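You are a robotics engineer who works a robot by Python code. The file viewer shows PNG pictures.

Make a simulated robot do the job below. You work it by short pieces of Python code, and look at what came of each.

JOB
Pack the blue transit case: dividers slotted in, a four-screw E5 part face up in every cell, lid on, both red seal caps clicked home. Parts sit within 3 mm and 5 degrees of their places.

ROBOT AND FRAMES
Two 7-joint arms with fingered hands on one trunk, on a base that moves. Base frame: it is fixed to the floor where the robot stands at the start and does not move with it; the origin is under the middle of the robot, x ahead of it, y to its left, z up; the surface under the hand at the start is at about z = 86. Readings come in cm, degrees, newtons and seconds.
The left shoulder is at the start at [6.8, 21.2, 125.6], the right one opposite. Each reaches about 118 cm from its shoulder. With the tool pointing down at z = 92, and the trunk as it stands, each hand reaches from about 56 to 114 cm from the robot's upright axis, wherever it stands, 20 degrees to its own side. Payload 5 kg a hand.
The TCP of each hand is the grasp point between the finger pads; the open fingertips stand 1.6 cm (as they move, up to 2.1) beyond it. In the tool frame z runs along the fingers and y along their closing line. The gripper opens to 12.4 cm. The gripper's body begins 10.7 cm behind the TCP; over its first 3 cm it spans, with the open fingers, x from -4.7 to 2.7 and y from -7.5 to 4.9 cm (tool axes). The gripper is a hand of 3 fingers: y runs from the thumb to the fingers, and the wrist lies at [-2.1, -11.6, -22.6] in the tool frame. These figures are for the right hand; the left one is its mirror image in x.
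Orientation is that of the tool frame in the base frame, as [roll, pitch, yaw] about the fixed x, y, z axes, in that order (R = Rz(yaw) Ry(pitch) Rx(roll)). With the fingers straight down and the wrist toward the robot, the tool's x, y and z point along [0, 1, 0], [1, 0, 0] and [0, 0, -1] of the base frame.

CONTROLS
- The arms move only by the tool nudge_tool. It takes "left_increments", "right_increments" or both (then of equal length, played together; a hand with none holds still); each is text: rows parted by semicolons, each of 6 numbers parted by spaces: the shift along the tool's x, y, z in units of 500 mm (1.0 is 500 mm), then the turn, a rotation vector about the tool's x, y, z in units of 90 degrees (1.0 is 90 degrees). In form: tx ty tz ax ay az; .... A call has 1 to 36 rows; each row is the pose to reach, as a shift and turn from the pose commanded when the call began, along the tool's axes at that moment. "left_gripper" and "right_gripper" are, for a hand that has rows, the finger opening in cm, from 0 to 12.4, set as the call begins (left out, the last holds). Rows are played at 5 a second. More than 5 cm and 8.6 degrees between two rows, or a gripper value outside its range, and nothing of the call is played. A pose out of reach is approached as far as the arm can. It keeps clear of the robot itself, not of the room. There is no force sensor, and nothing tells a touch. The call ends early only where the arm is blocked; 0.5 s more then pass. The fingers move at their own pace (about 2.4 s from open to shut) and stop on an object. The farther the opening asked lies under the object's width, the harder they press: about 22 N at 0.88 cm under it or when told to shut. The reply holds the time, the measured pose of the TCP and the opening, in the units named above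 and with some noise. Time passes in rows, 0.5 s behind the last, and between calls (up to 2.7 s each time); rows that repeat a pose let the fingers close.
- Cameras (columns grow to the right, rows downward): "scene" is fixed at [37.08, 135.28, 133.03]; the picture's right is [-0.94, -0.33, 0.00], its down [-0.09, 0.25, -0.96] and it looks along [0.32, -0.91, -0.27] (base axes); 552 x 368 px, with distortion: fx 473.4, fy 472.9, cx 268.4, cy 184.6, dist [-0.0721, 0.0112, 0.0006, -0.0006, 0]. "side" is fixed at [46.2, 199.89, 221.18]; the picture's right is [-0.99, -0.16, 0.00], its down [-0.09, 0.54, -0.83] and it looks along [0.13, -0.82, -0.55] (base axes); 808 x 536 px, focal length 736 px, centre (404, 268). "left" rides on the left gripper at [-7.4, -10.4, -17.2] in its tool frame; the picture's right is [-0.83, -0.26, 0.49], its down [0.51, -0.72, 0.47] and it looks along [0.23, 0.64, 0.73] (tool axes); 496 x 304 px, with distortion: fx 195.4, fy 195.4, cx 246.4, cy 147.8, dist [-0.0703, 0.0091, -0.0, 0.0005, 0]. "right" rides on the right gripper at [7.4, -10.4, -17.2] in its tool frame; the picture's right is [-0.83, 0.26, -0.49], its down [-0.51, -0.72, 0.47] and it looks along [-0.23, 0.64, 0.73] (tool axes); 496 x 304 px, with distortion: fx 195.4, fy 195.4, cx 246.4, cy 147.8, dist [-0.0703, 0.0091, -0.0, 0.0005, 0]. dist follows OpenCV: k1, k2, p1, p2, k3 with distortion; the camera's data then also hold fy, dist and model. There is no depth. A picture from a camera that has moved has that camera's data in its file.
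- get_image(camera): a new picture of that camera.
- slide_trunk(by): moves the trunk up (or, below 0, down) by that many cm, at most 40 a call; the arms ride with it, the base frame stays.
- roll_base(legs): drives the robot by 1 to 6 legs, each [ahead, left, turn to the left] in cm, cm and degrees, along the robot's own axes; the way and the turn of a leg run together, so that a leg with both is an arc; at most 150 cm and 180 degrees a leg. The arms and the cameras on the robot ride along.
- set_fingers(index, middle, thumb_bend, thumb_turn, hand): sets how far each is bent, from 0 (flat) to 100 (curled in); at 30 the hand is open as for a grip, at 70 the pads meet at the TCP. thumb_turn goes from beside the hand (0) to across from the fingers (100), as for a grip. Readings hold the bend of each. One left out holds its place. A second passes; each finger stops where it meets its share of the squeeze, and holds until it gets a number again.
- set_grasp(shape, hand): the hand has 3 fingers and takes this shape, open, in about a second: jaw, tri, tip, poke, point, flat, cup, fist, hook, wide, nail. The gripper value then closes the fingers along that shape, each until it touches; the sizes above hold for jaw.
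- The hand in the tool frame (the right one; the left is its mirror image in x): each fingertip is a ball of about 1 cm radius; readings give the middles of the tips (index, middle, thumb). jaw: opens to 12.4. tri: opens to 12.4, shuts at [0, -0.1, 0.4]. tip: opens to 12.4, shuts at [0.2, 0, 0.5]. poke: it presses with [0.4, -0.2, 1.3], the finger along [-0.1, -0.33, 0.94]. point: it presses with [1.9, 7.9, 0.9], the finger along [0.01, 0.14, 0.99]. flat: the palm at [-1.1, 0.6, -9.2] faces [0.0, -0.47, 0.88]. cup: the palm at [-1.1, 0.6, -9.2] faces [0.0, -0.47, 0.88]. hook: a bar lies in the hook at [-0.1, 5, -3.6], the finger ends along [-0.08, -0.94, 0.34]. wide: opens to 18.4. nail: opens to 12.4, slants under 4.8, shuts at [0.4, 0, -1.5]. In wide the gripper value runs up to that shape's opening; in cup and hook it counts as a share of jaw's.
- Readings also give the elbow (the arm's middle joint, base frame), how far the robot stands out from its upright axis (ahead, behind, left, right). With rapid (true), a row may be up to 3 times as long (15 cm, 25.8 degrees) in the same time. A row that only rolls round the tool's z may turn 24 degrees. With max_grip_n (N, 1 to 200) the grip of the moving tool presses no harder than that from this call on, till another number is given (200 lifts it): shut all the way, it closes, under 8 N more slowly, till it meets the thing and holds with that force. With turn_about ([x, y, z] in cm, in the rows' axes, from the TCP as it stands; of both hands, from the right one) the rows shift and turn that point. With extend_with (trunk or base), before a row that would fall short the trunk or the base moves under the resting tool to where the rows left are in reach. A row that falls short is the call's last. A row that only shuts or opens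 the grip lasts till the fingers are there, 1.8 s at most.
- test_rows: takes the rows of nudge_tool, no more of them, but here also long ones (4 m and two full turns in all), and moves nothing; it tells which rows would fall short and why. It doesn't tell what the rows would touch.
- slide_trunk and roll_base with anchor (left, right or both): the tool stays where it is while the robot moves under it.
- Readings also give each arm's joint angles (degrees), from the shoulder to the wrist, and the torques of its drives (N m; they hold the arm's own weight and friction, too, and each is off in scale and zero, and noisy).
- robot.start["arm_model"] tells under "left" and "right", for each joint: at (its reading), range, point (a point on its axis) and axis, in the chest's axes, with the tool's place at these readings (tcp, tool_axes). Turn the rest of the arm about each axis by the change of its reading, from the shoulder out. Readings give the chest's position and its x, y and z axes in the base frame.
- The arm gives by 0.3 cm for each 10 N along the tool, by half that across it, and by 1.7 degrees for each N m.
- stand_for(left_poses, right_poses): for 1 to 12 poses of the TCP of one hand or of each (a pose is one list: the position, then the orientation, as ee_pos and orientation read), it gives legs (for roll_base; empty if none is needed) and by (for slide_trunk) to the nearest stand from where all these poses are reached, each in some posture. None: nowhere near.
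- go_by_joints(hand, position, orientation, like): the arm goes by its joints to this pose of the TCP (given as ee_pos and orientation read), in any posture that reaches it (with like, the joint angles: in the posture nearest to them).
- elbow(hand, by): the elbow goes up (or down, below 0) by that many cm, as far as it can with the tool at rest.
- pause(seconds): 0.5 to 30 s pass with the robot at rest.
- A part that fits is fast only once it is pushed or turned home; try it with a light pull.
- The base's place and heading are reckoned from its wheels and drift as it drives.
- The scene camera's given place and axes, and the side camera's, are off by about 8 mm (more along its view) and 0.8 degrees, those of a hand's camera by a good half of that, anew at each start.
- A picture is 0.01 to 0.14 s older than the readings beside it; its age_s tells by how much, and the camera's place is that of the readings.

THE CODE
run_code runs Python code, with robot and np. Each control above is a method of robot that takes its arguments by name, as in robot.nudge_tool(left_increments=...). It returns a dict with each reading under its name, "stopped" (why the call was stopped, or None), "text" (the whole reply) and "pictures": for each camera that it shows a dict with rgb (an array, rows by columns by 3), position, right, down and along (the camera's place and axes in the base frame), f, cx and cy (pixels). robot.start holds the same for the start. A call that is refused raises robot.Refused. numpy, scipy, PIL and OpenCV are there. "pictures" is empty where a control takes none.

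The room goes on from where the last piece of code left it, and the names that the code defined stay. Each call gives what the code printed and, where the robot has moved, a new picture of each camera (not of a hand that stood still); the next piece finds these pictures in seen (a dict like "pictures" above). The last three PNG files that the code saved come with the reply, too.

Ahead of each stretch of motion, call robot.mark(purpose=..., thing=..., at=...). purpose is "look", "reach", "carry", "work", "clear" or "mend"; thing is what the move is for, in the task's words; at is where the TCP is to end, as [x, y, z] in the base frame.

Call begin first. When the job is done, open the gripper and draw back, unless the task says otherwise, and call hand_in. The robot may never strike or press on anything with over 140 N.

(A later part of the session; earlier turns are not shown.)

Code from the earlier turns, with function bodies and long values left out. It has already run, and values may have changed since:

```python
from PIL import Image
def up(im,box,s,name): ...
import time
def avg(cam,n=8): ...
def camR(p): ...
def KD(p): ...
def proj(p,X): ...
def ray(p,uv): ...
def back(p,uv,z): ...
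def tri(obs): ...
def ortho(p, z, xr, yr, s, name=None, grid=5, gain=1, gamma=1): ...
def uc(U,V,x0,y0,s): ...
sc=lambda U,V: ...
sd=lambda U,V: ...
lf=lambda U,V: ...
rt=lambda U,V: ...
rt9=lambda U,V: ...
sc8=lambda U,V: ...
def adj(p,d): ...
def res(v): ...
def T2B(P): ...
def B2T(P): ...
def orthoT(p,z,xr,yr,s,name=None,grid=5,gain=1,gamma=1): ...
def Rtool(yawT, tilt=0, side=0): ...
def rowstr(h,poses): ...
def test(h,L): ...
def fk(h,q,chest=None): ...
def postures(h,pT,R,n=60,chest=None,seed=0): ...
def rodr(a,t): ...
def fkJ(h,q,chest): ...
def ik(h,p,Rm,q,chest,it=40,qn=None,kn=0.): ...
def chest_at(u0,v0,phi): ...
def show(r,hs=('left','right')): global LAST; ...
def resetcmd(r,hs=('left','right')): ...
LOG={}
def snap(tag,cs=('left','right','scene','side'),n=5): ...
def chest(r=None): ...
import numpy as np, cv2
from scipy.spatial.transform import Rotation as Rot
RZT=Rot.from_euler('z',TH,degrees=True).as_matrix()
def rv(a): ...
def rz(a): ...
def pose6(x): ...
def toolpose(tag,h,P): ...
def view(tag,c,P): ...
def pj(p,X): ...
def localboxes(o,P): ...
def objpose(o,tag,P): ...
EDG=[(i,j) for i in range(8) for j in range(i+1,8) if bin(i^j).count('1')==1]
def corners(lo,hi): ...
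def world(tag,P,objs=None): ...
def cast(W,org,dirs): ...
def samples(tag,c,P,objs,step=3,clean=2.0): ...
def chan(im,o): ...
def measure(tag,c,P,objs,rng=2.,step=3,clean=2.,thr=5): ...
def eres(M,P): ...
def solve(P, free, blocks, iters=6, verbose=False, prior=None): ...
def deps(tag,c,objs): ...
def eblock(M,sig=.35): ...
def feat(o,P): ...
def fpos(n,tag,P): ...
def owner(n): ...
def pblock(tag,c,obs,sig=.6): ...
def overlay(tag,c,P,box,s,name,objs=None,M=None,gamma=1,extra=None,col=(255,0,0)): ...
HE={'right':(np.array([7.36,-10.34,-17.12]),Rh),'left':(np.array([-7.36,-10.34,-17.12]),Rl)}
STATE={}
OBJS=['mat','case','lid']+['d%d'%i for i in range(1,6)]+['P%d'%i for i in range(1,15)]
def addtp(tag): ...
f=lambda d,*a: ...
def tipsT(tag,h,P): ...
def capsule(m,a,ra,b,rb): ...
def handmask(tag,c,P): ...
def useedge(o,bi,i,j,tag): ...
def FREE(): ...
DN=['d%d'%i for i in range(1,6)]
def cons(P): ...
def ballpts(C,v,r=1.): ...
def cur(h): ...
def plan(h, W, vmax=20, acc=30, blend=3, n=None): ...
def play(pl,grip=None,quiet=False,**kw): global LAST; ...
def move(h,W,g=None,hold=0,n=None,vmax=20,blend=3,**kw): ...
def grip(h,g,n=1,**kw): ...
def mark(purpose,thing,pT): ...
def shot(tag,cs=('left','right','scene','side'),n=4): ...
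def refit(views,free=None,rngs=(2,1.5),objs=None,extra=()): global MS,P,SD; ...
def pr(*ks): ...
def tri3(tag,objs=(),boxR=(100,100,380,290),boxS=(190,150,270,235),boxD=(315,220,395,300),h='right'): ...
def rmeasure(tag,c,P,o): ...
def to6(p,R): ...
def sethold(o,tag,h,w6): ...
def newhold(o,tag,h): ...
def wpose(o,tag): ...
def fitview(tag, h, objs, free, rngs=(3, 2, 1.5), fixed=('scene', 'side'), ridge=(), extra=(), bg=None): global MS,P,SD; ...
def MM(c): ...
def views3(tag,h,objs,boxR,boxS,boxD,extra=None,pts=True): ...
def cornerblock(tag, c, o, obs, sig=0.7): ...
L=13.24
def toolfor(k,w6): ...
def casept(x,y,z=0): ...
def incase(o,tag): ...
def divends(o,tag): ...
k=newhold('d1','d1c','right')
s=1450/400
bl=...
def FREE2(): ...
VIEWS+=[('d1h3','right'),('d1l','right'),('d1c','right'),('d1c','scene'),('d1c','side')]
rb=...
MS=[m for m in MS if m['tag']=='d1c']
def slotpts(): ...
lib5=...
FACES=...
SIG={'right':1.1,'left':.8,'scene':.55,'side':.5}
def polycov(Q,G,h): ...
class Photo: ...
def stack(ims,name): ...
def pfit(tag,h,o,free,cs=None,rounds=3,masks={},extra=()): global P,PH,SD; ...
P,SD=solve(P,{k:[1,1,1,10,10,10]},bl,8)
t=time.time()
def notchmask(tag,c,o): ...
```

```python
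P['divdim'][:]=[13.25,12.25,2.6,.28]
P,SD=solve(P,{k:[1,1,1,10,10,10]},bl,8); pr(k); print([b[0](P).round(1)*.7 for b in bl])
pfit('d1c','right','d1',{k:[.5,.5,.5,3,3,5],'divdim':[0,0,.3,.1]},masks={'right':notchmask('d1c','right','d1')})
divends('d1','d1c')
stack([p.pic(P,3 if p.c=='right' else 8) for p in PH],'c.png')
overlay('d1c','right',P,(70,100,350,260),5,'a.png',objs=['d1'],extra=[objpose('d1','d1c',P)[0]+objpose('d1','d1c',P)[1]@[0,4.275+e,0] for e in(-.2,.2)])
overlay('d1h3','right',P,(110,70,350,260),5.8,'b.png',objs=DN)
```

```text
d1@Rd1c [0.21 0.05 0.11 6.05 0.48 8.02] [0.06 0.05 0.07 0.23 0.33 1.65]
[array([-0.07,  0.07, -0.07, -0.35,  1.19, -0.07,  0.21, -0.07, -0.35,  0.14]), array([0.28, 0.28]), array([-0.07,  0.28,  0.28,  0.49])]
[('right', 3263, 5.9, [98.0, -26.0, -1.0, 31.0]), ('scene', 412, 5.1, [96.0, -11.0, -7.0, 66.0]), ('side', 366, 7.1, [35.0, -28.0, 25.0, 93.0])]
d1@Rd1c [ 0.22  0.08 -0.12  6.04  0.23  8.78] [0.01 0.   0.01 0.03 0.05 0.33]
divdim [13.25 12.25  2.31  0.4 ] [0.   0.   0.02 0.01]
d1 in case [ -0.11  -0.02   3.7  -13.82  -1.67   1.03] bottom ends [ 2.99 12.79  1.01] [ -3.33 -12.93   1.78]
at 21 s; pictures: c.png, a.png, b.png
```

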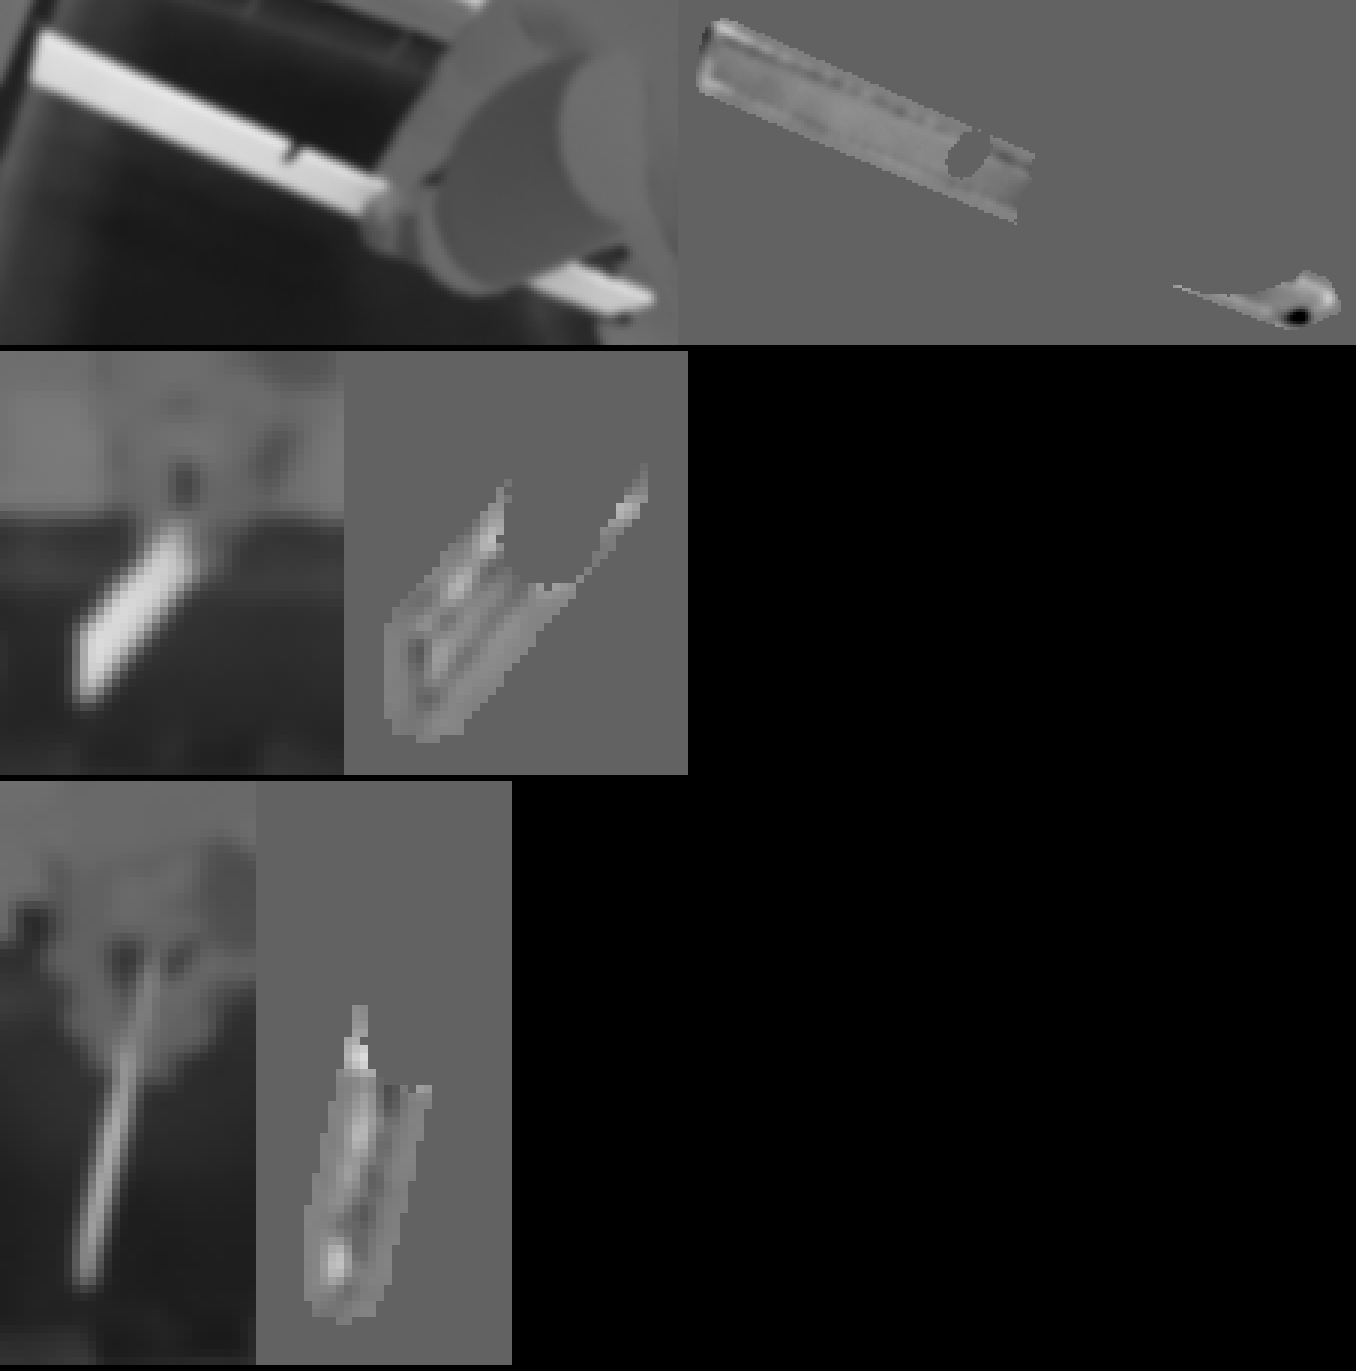

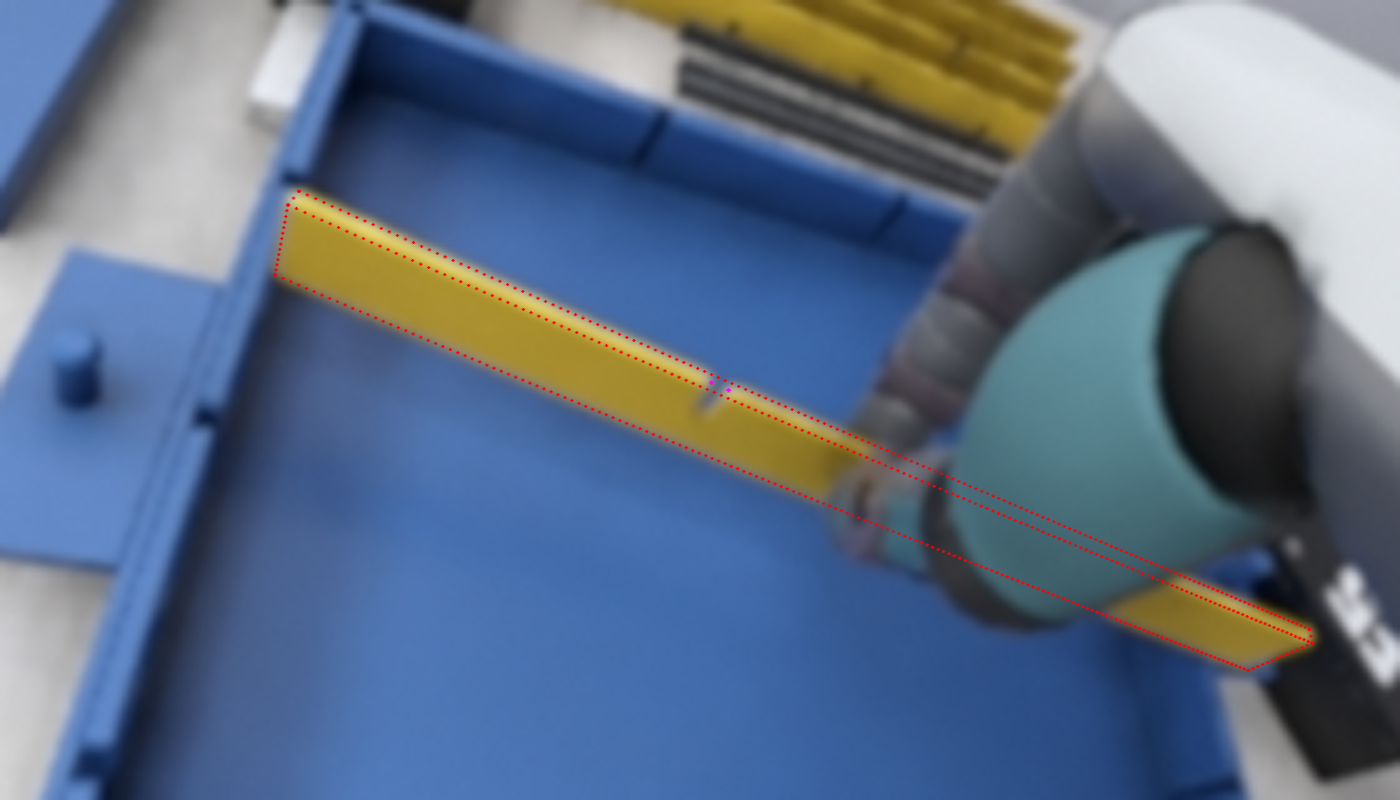

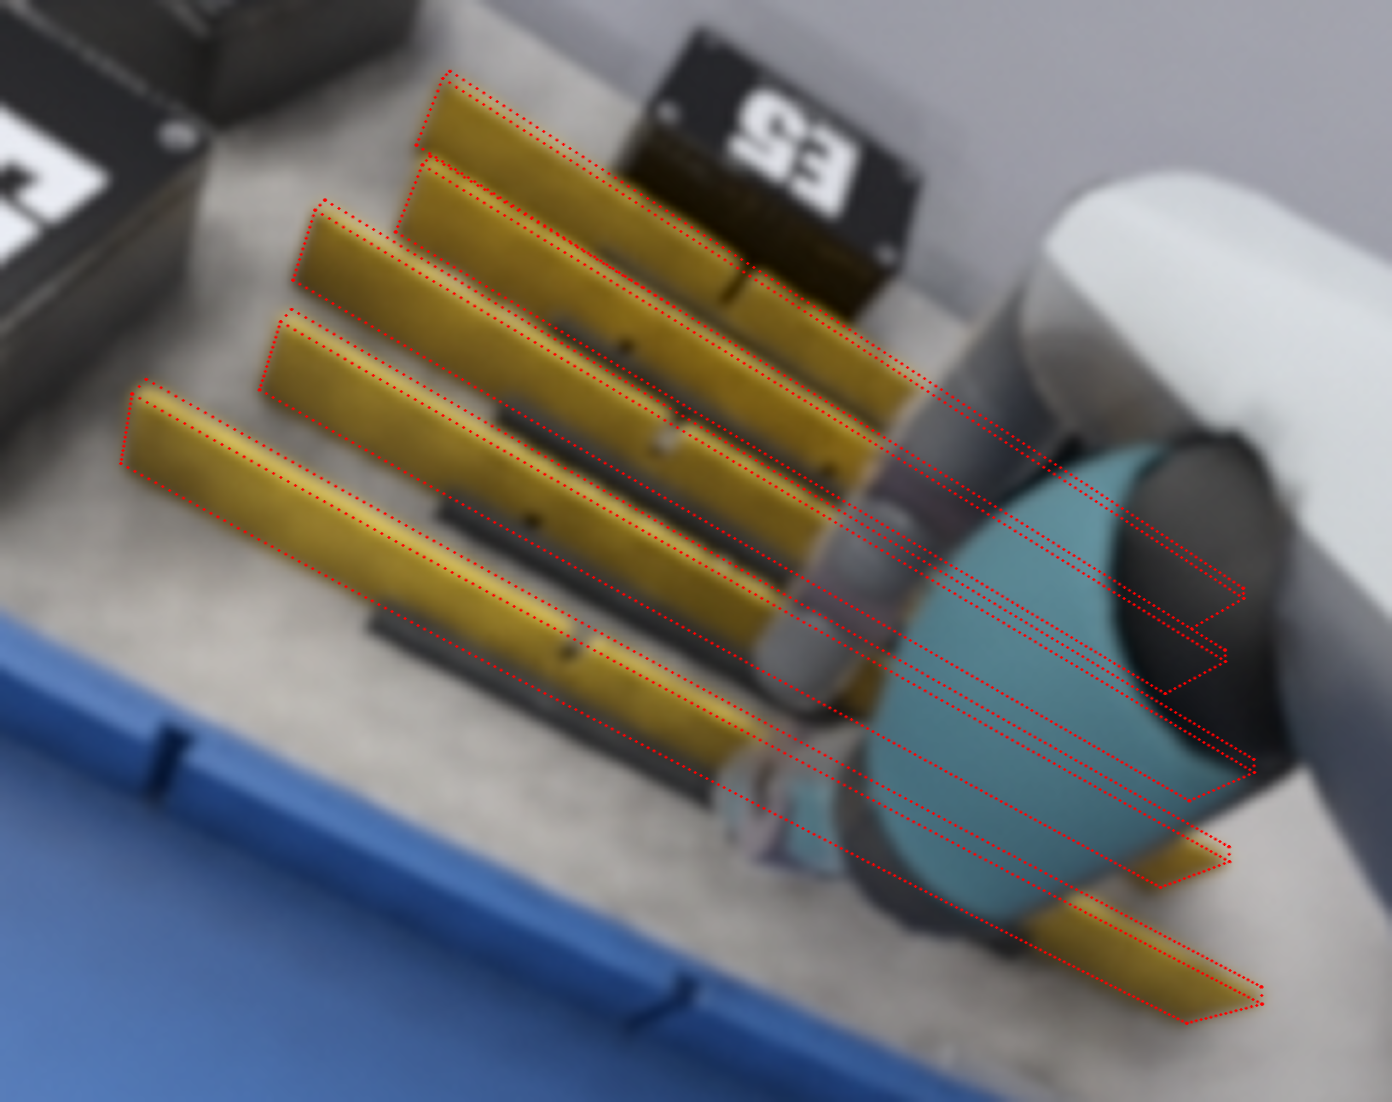

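```python
P['divdim'][:]=[13.25,12.25,2.45,.3]
pfit('d1c','right','d1',{k:[.5,.5,.5,3,3,5]},masks={'right':notchmask('d1c','right','d1')},rounds=2)
divends('d1','d1c')
def goal(h,o,tag,c6):
    # commanded pose that takes held o from where it is in shot tag to pose c6 in the case frame
    pc,Rc=pose6(P['case']); p,R=pose6(c6); pd,Rd=pc+Rc@p,Rc@R; po,Ro=objpose(o,tag,P); D=Rd@Ro.T
    tp,tR=toolpose(tag,h,P); cp,cR=next(iter(LOG[tag].values()))['cmd'][h]
    return B2T(cp)+(pd+D@(tp-po)-tp),Rot.from_matrix(RZT@D@RZT.T@cR)
def divshot(tag,o,h='right',boxS=(265,160,335,230),boxD=(380,225,450,305),cs=None,boxR=(50,80,360,304),bg=None):
    global P,SD,MS
    shot(tag); k=newhold(o,tag,h); tpk='tp:%s:%s'%(tag,h)
    for rg in(2.5,1.5):
        m=measure(tag,h,P,bg or [x for x in OBJS if x!=o],rng=rg); P,SD=solve(P,{tpk:[.05]*3+[.1]*3},[eblock(m)],4)
    print('tp',P[tpk],eres(m,P).std())
    for rg in(5,3):
        m=measure(tag,h,P,[o],rng=rg,step=2); P,SD=solve(P,{k:[.2,.2,.1,2,1,1]},[eblock(m,1.)],4,prior={k:P[k].copy()})
    pfit(tag,h,o,{k:[.5,.5,.5,3,3,5]},masks={h:notchmask(tag,h,o)},rounds=2,cs=cs)
    divends(o,tag); stack([p.pic(P,3 if p.c in HE else 6) for p in PH],'c.png')
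    views3(tag,h,[o],boxR,boxS,boxD,extra=slotpts(),pts=False)
g=goal('right','d1','d1c',[0,0,2.45+.55,0,0,0]); print(g[0],g[1].as_euler('xyz',degrees=True))
r=move('right',[g],vmax=6)
divshot('d1c2','d1')
```

```text
[('right', 3244, 5.8, [99.0, -26.0, -1.0, 42.0]), ('scene', 413, 5.3, [97.0, -11.0, -12.0, 83.0]), ('side', 361, 7.2, [53.0, -28.0, 21.0, 98.0])]
d1@Rd1c [ 0.22  0.1  -0.05  5.91 -0.01  8.54] [0.   0.   0.01 0.02 0.04 0.05]
d1 in case [ -0.11   0.01   3.77 -13.97  -1.88   0.79] bottom ends [ 3.03 12.79  0.89] [ -3.36 -12.91   1.76]
[ 70.98 -13.62  92.93] [171.47  -0.95  98.9 ]
t 23.2 stopped None chest [9.8, 20.8, 126.49]
right T [ 70.9  -13.59  92.96] ori [171.5, -1.2, 99.0] gap 0.0 dcmd [-0.08  0.03  0.03] [ 0.26 -0.    0.1 ]
   q [57.6, 73.7, -44.8, 134.1, 31.2, -69.6, 68.0] elbow [ 28. -49. 113.] tips [[0.3, 0.86, 0.43], [-1.34, -0.28, -7.07], [0.05, -0.94, 0.3]] tq [18.51, 24.55, 16.93, 6.08, -1.13, 1.17, -0.02]
tp [ 0.06 -0.04 -0.    0.03  0.08 -0.13] 0.4210647032938364
[('right', 3217, 6.0, [85.0, -32.0, -15.0, 54.0]), ('scene', 229, 8.4, [187.0, 29.0, -48.0, 5.0]), ('side', 331, 9.2, [100.0, -18.0, -25.0, 38.0])]
d1@Rd1c2 [ 0.19  0.06 -0.02  6.37  0.55  7.81] [0.   0.   0.01 0.02 0.03 0.05]
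d1 in case [ 0.01 -0.09  3.02  0.73  0.79 -0.66] bottom ends [-0.13 13.19  0.75] [  0.21 -13.3    0.39]
at 23 s; pictures: scene, right, side, c.png, a.png, b.png
```

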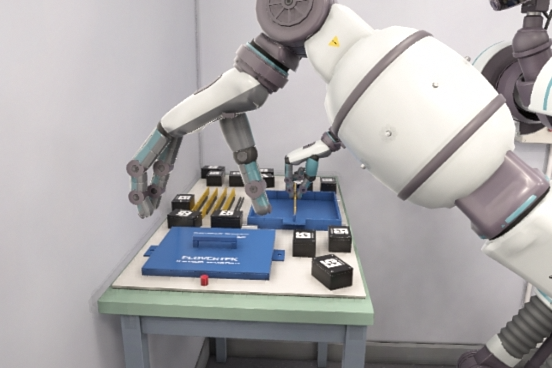

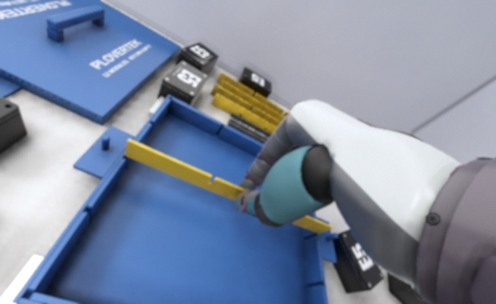

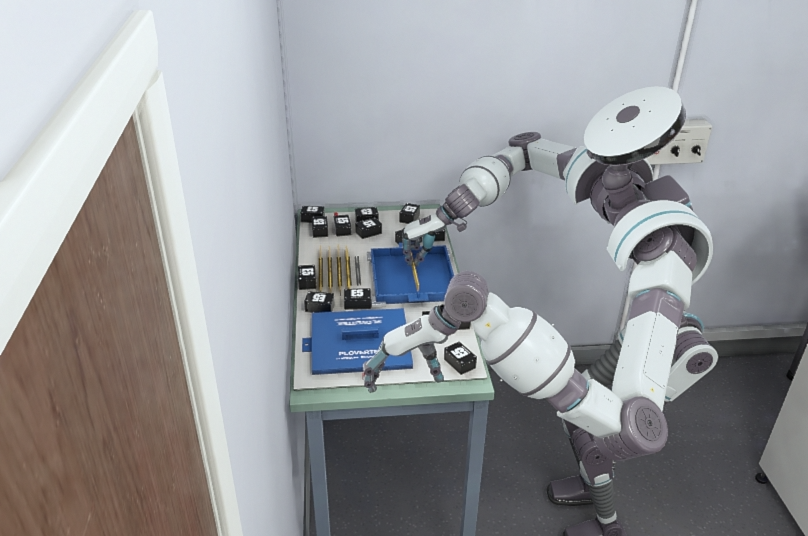

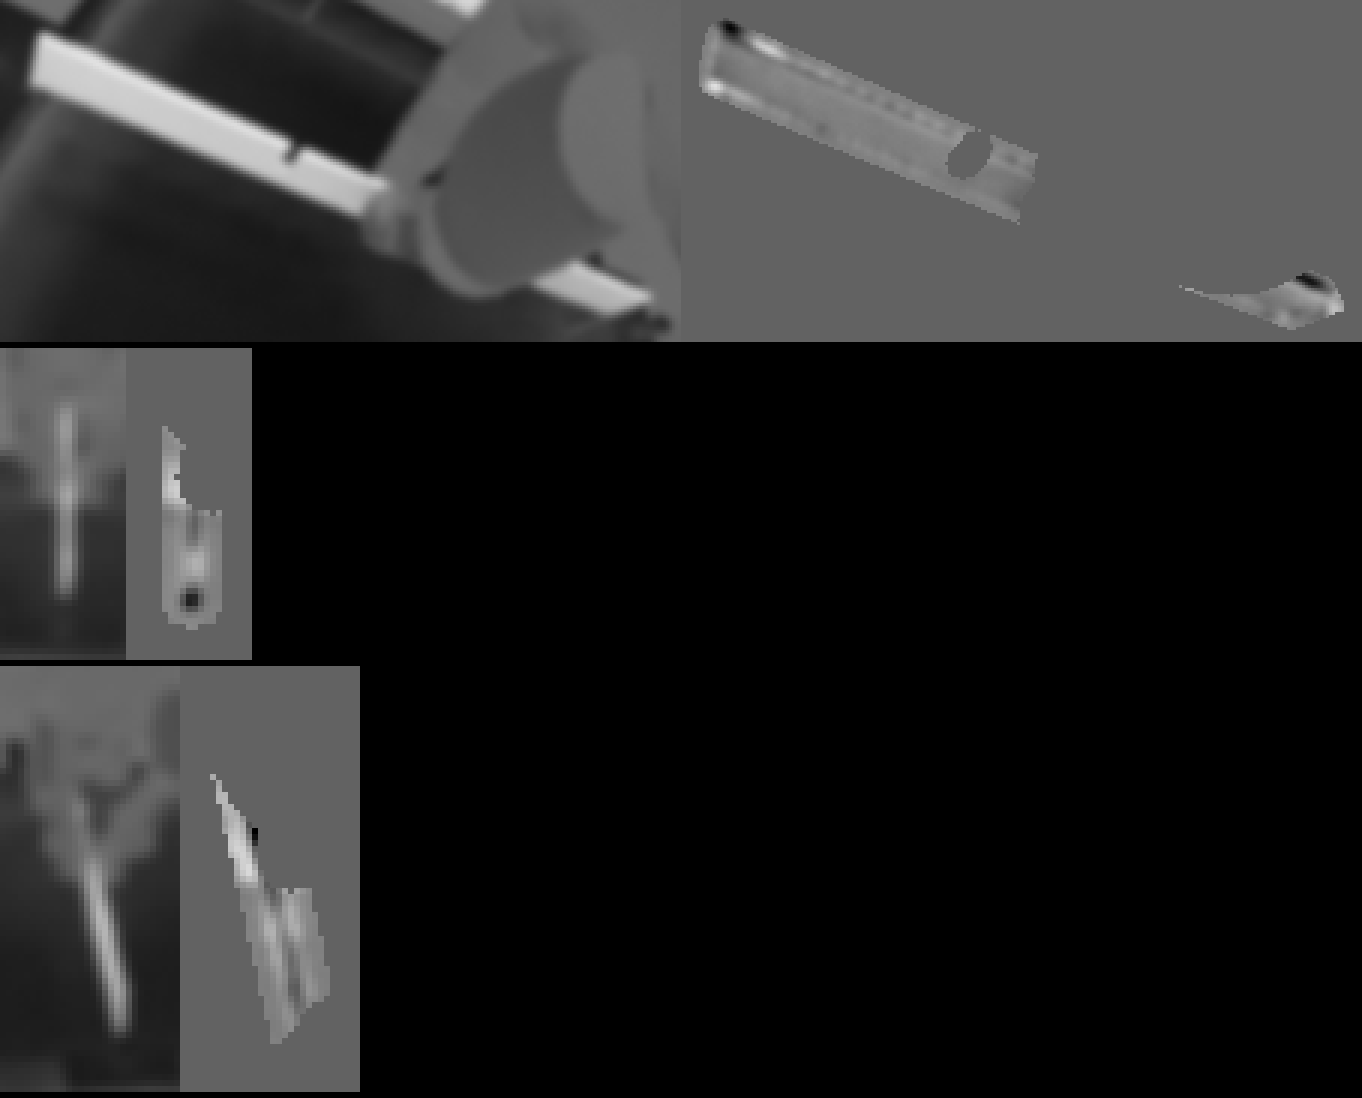

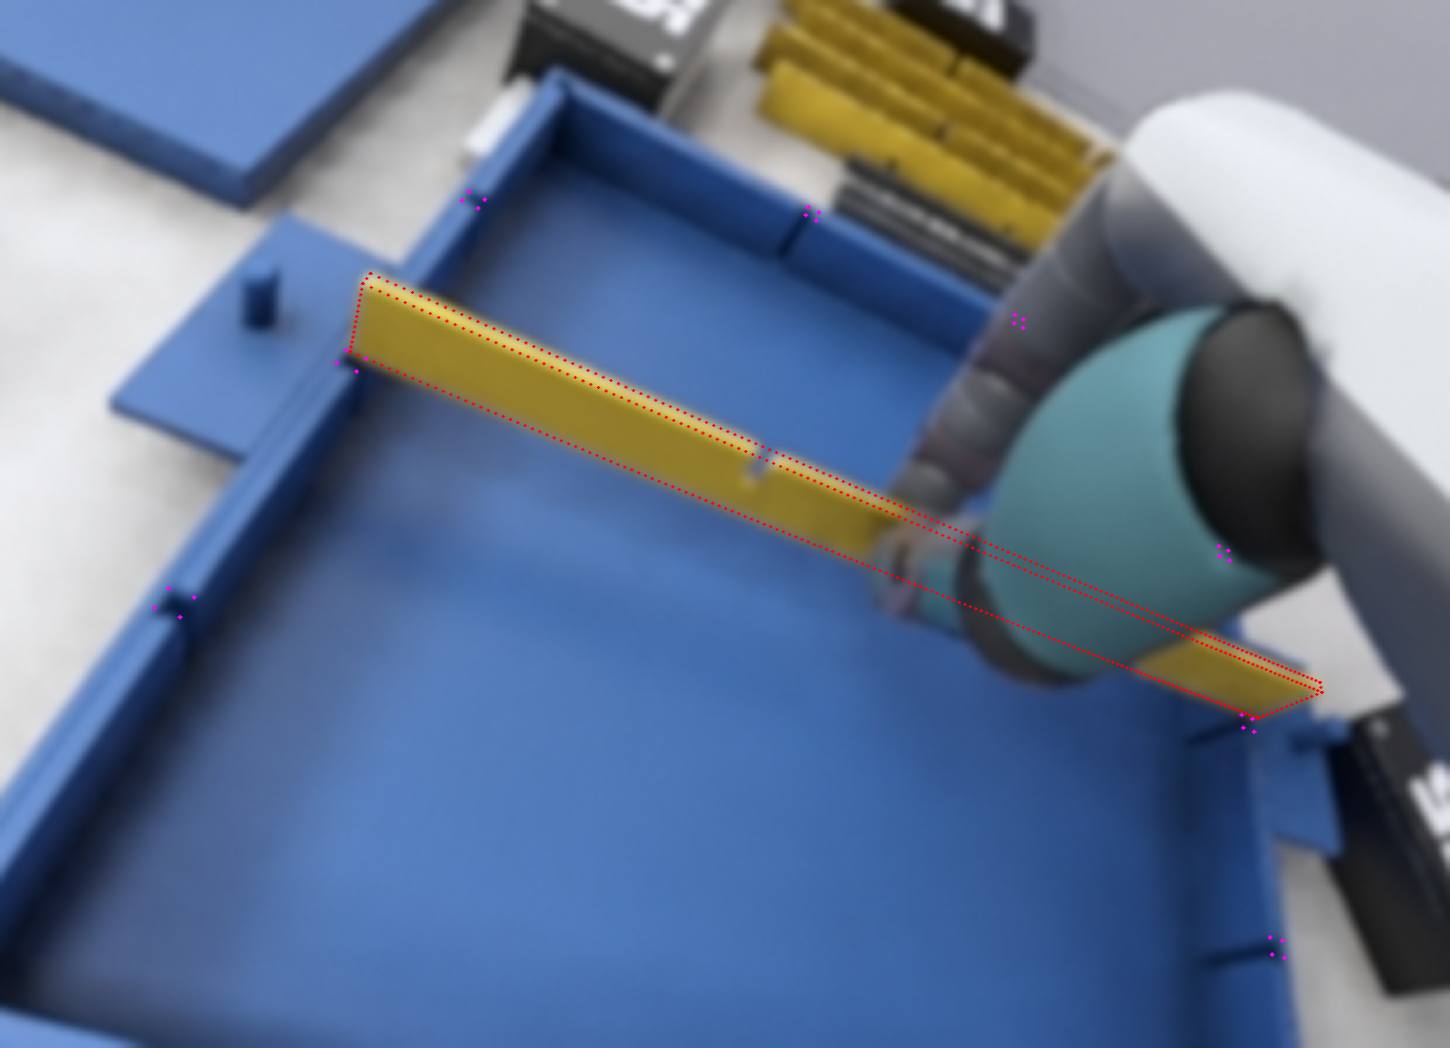

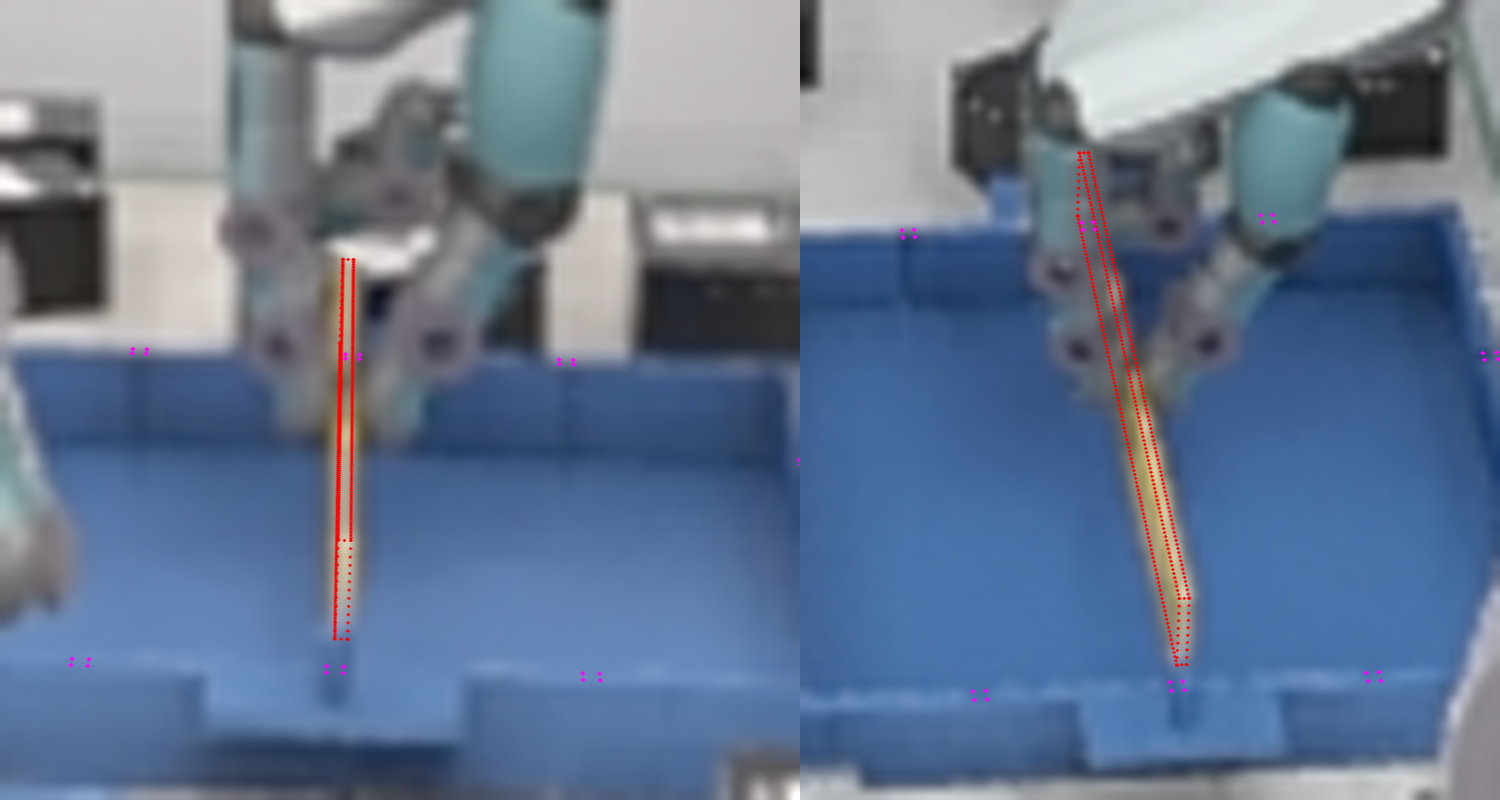

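```python
g1=goal('right','d1','d1c2',[-.02,0,2.45+.3,-.1,0,0]); g2=goal('right','d1','d1c2',[-.02,0,2.45-.5,-.1,0,0])
r=move('right',[g1,(g2[0],g2[1],1.2)],vmax=1,blend=.1)
divshot('d1c3','d1')
```

```text
t 25.0 stopped None chest [9.79, 20.81, 126.49]
right T [ 70.87 -13.49  91.92] ori [171.8, -0.3, 98.3] gap 0.0 dcmd [-0.08  0.03  0.06] [ 0.18 -0.27  0.23]
   q [57.1, 72.6, -45.3, 133.7, 29.7, -70.8, 68.1] elbow [ 28. -48. 113.] tips [[0.3, 0.86, 0.43], [-1.34, -0.28, -7.07], [0.05, -0.94, 0.3]] tq [19.11, 23.7, 16.22, 5.55, -1.29, 1.07, 0.11]
tp [ 0.05 -0.01 -0.04  0.02  0.13  0.03] 0.385250848771018
[('right', 3083, 5.9, [79.0, -11.0, -28.0, 76.0]), ('scene', 258, 8.5, [93.0, 113.0, -110.0, 145.0]), ('side', 286, 8.4, [132.0, 28.0, -32.0, 9.0])]
d1@Rd1c3 [ 0.16  0.08  0.    6.4  -2.22  7.73] [0.   0.   0.01 0.02 0.04 0.05]
d1 in case [-0.06  0.02  1.94  0.02 -2.79 -0.25] bottom ends [-0.06 13.13 -1.16] [ -0.05 -13.33   0.13]
at 25 s; pictures: scene, right, side, c.png, a.png, b.png
```

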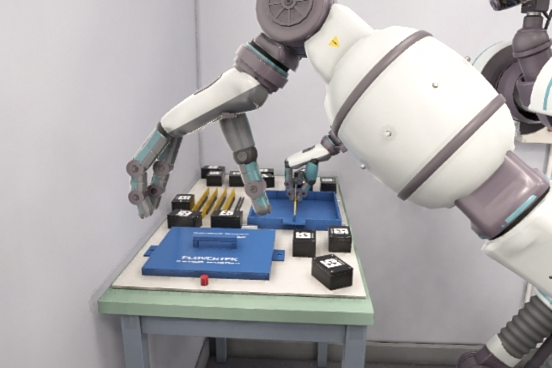

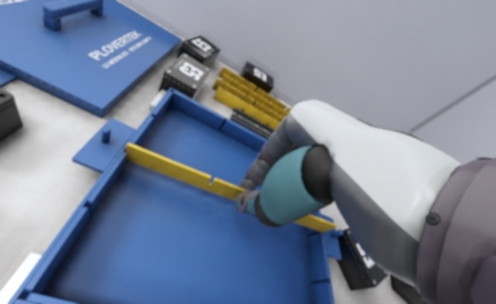

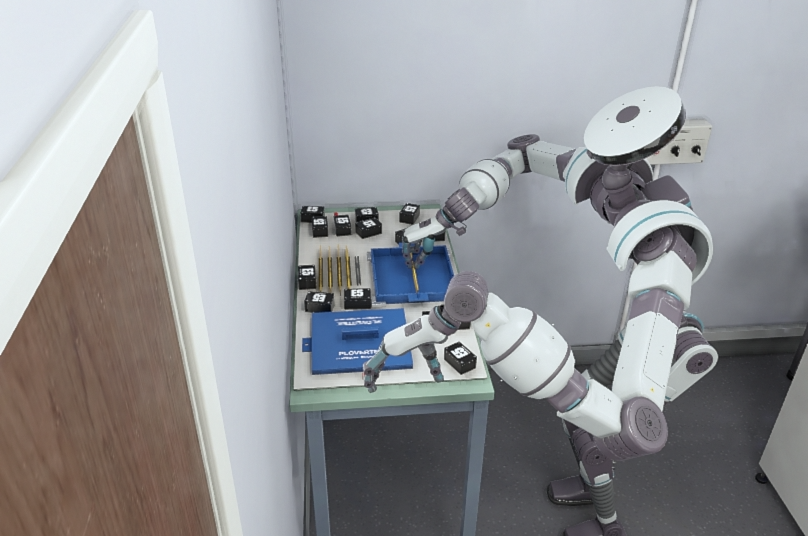

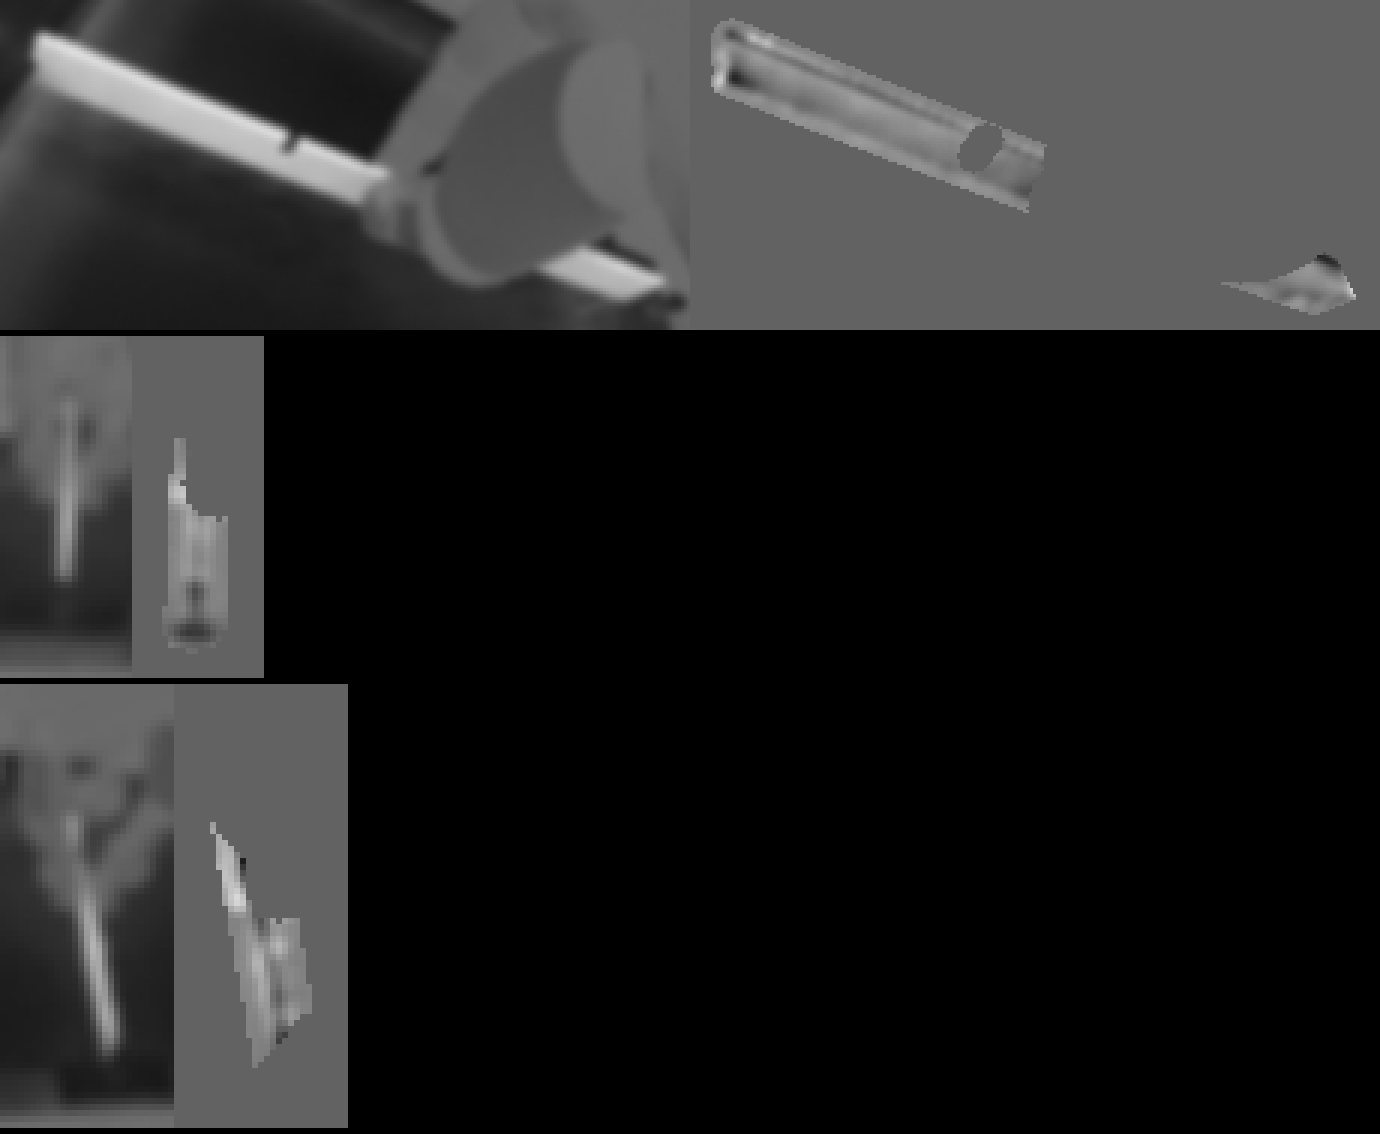

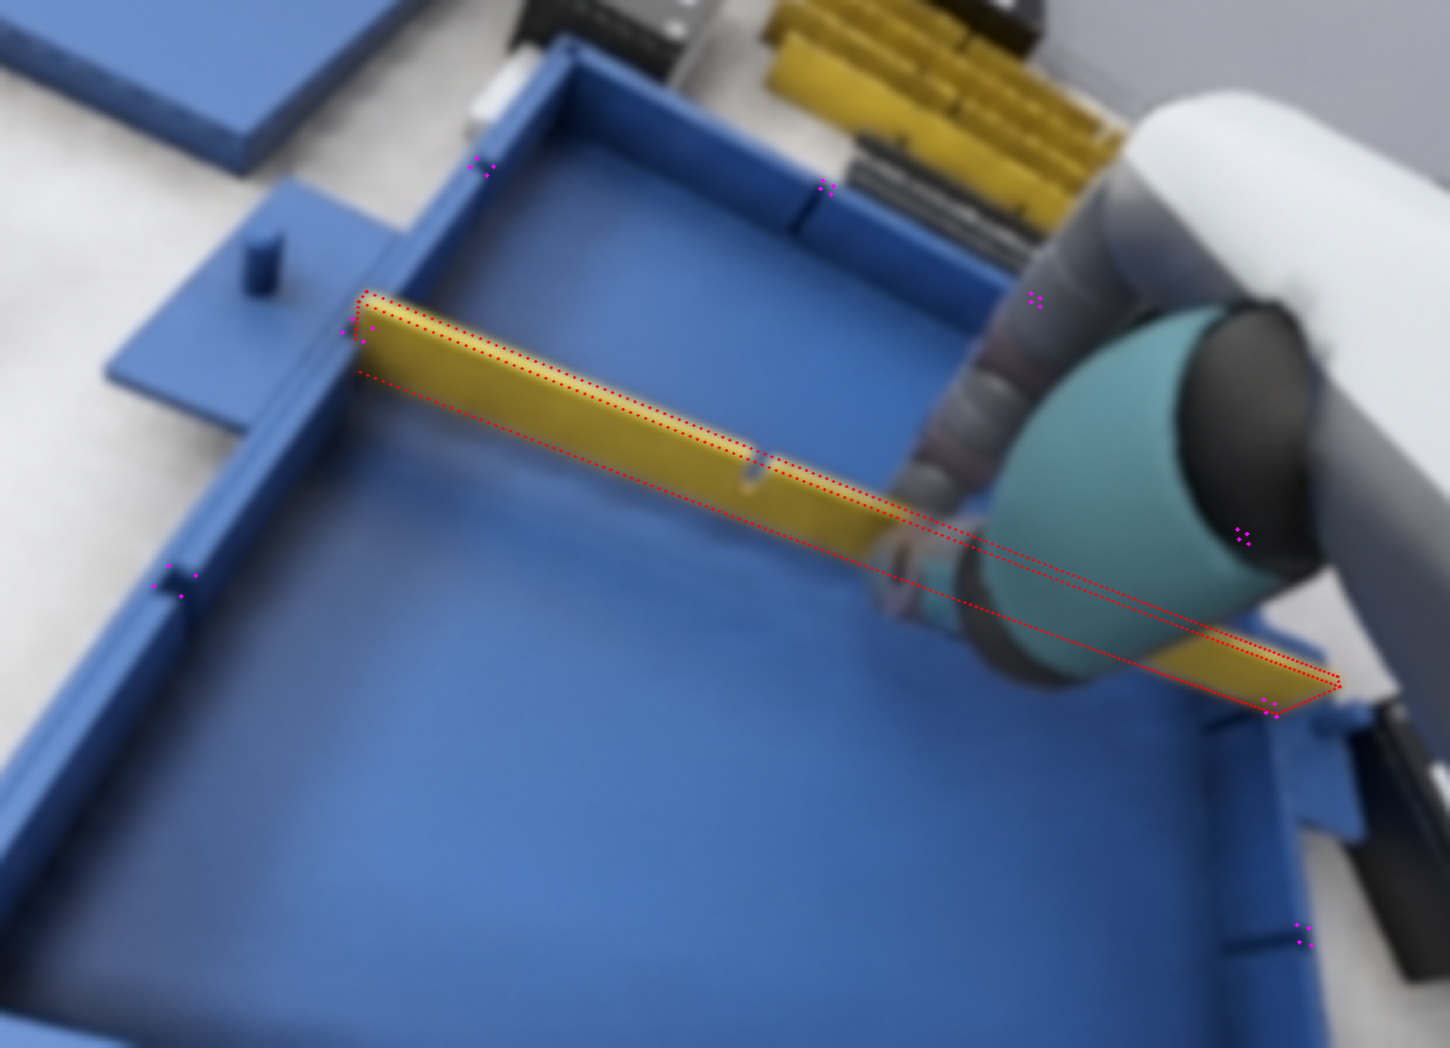

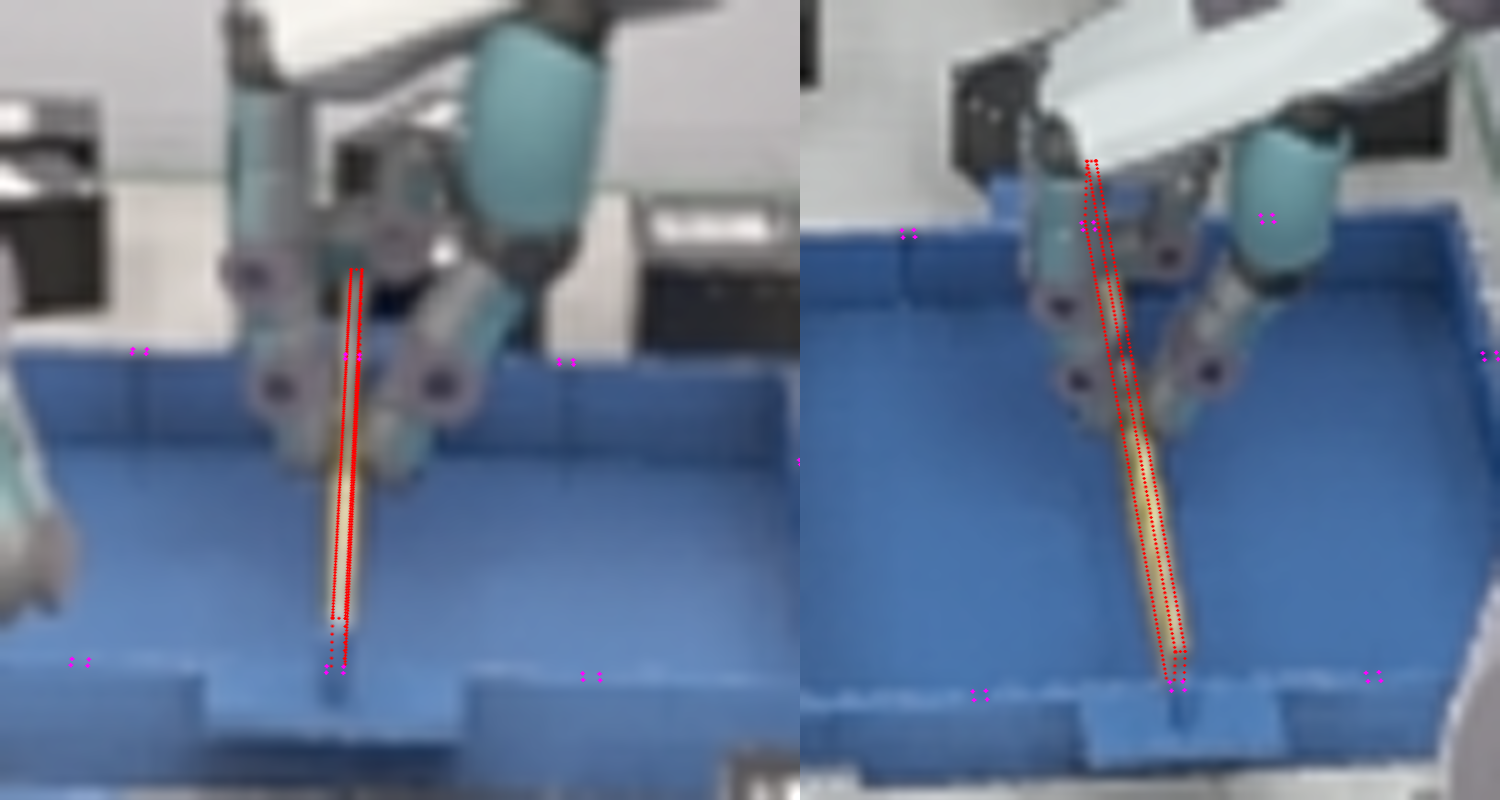

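```python
def crop(tag,c,box,s,gamma=1,lum=False,lo=0,hi=255):
    x0,y0,x1,y1=box; a=LOG[tag][c]['f32'][y0:y1,x0:x1]
    if lum: a=np.repeat((a@np.array([.299,.587,.114],np.float32))[...,None],3,2)
    a=cv2.resize(a,None,fx=s,fy=s,interpolation=cv2.INTER_CUBIC); return (255*np.clip((a-lo)/(hi-lo),0,1)**gamma).astype(np.uint8)
def save(a,n): Image.fromarray(a).save(n)
bx=(295,208,350,252)
save(np.vstack([np.hstack([crop(t,'right',bx,13,hi=170),overlay(t,'right',P,bx,13,None,objs=['d1','case'],extra=slotpts())]) for t in('d1c2','d1c3')]),'a.png')
bx=(284,172,308,228)
save(np.hstack([crop(t,'scene',bx,15,lum=True,lo=20,hi=200) for t in('stand','d1c2','d1c3')]+[overlay('d1c3','scene',P,bx,15,None,objs=['d1'],extra=slotpts())]),'b.png')
bx=(396,232,426,302)
save(np.hstack([crop(t,'side',bx,13,lum=True,lo=20,hi=200) for t in('stand','d1c3')]+[overlay('d1c3','side',P,bx,13,None,objs=['d1'],extra=slotpts())]),'c.png')
```

```text
at 25 s; pictures: a.png, b.png, c.png
```

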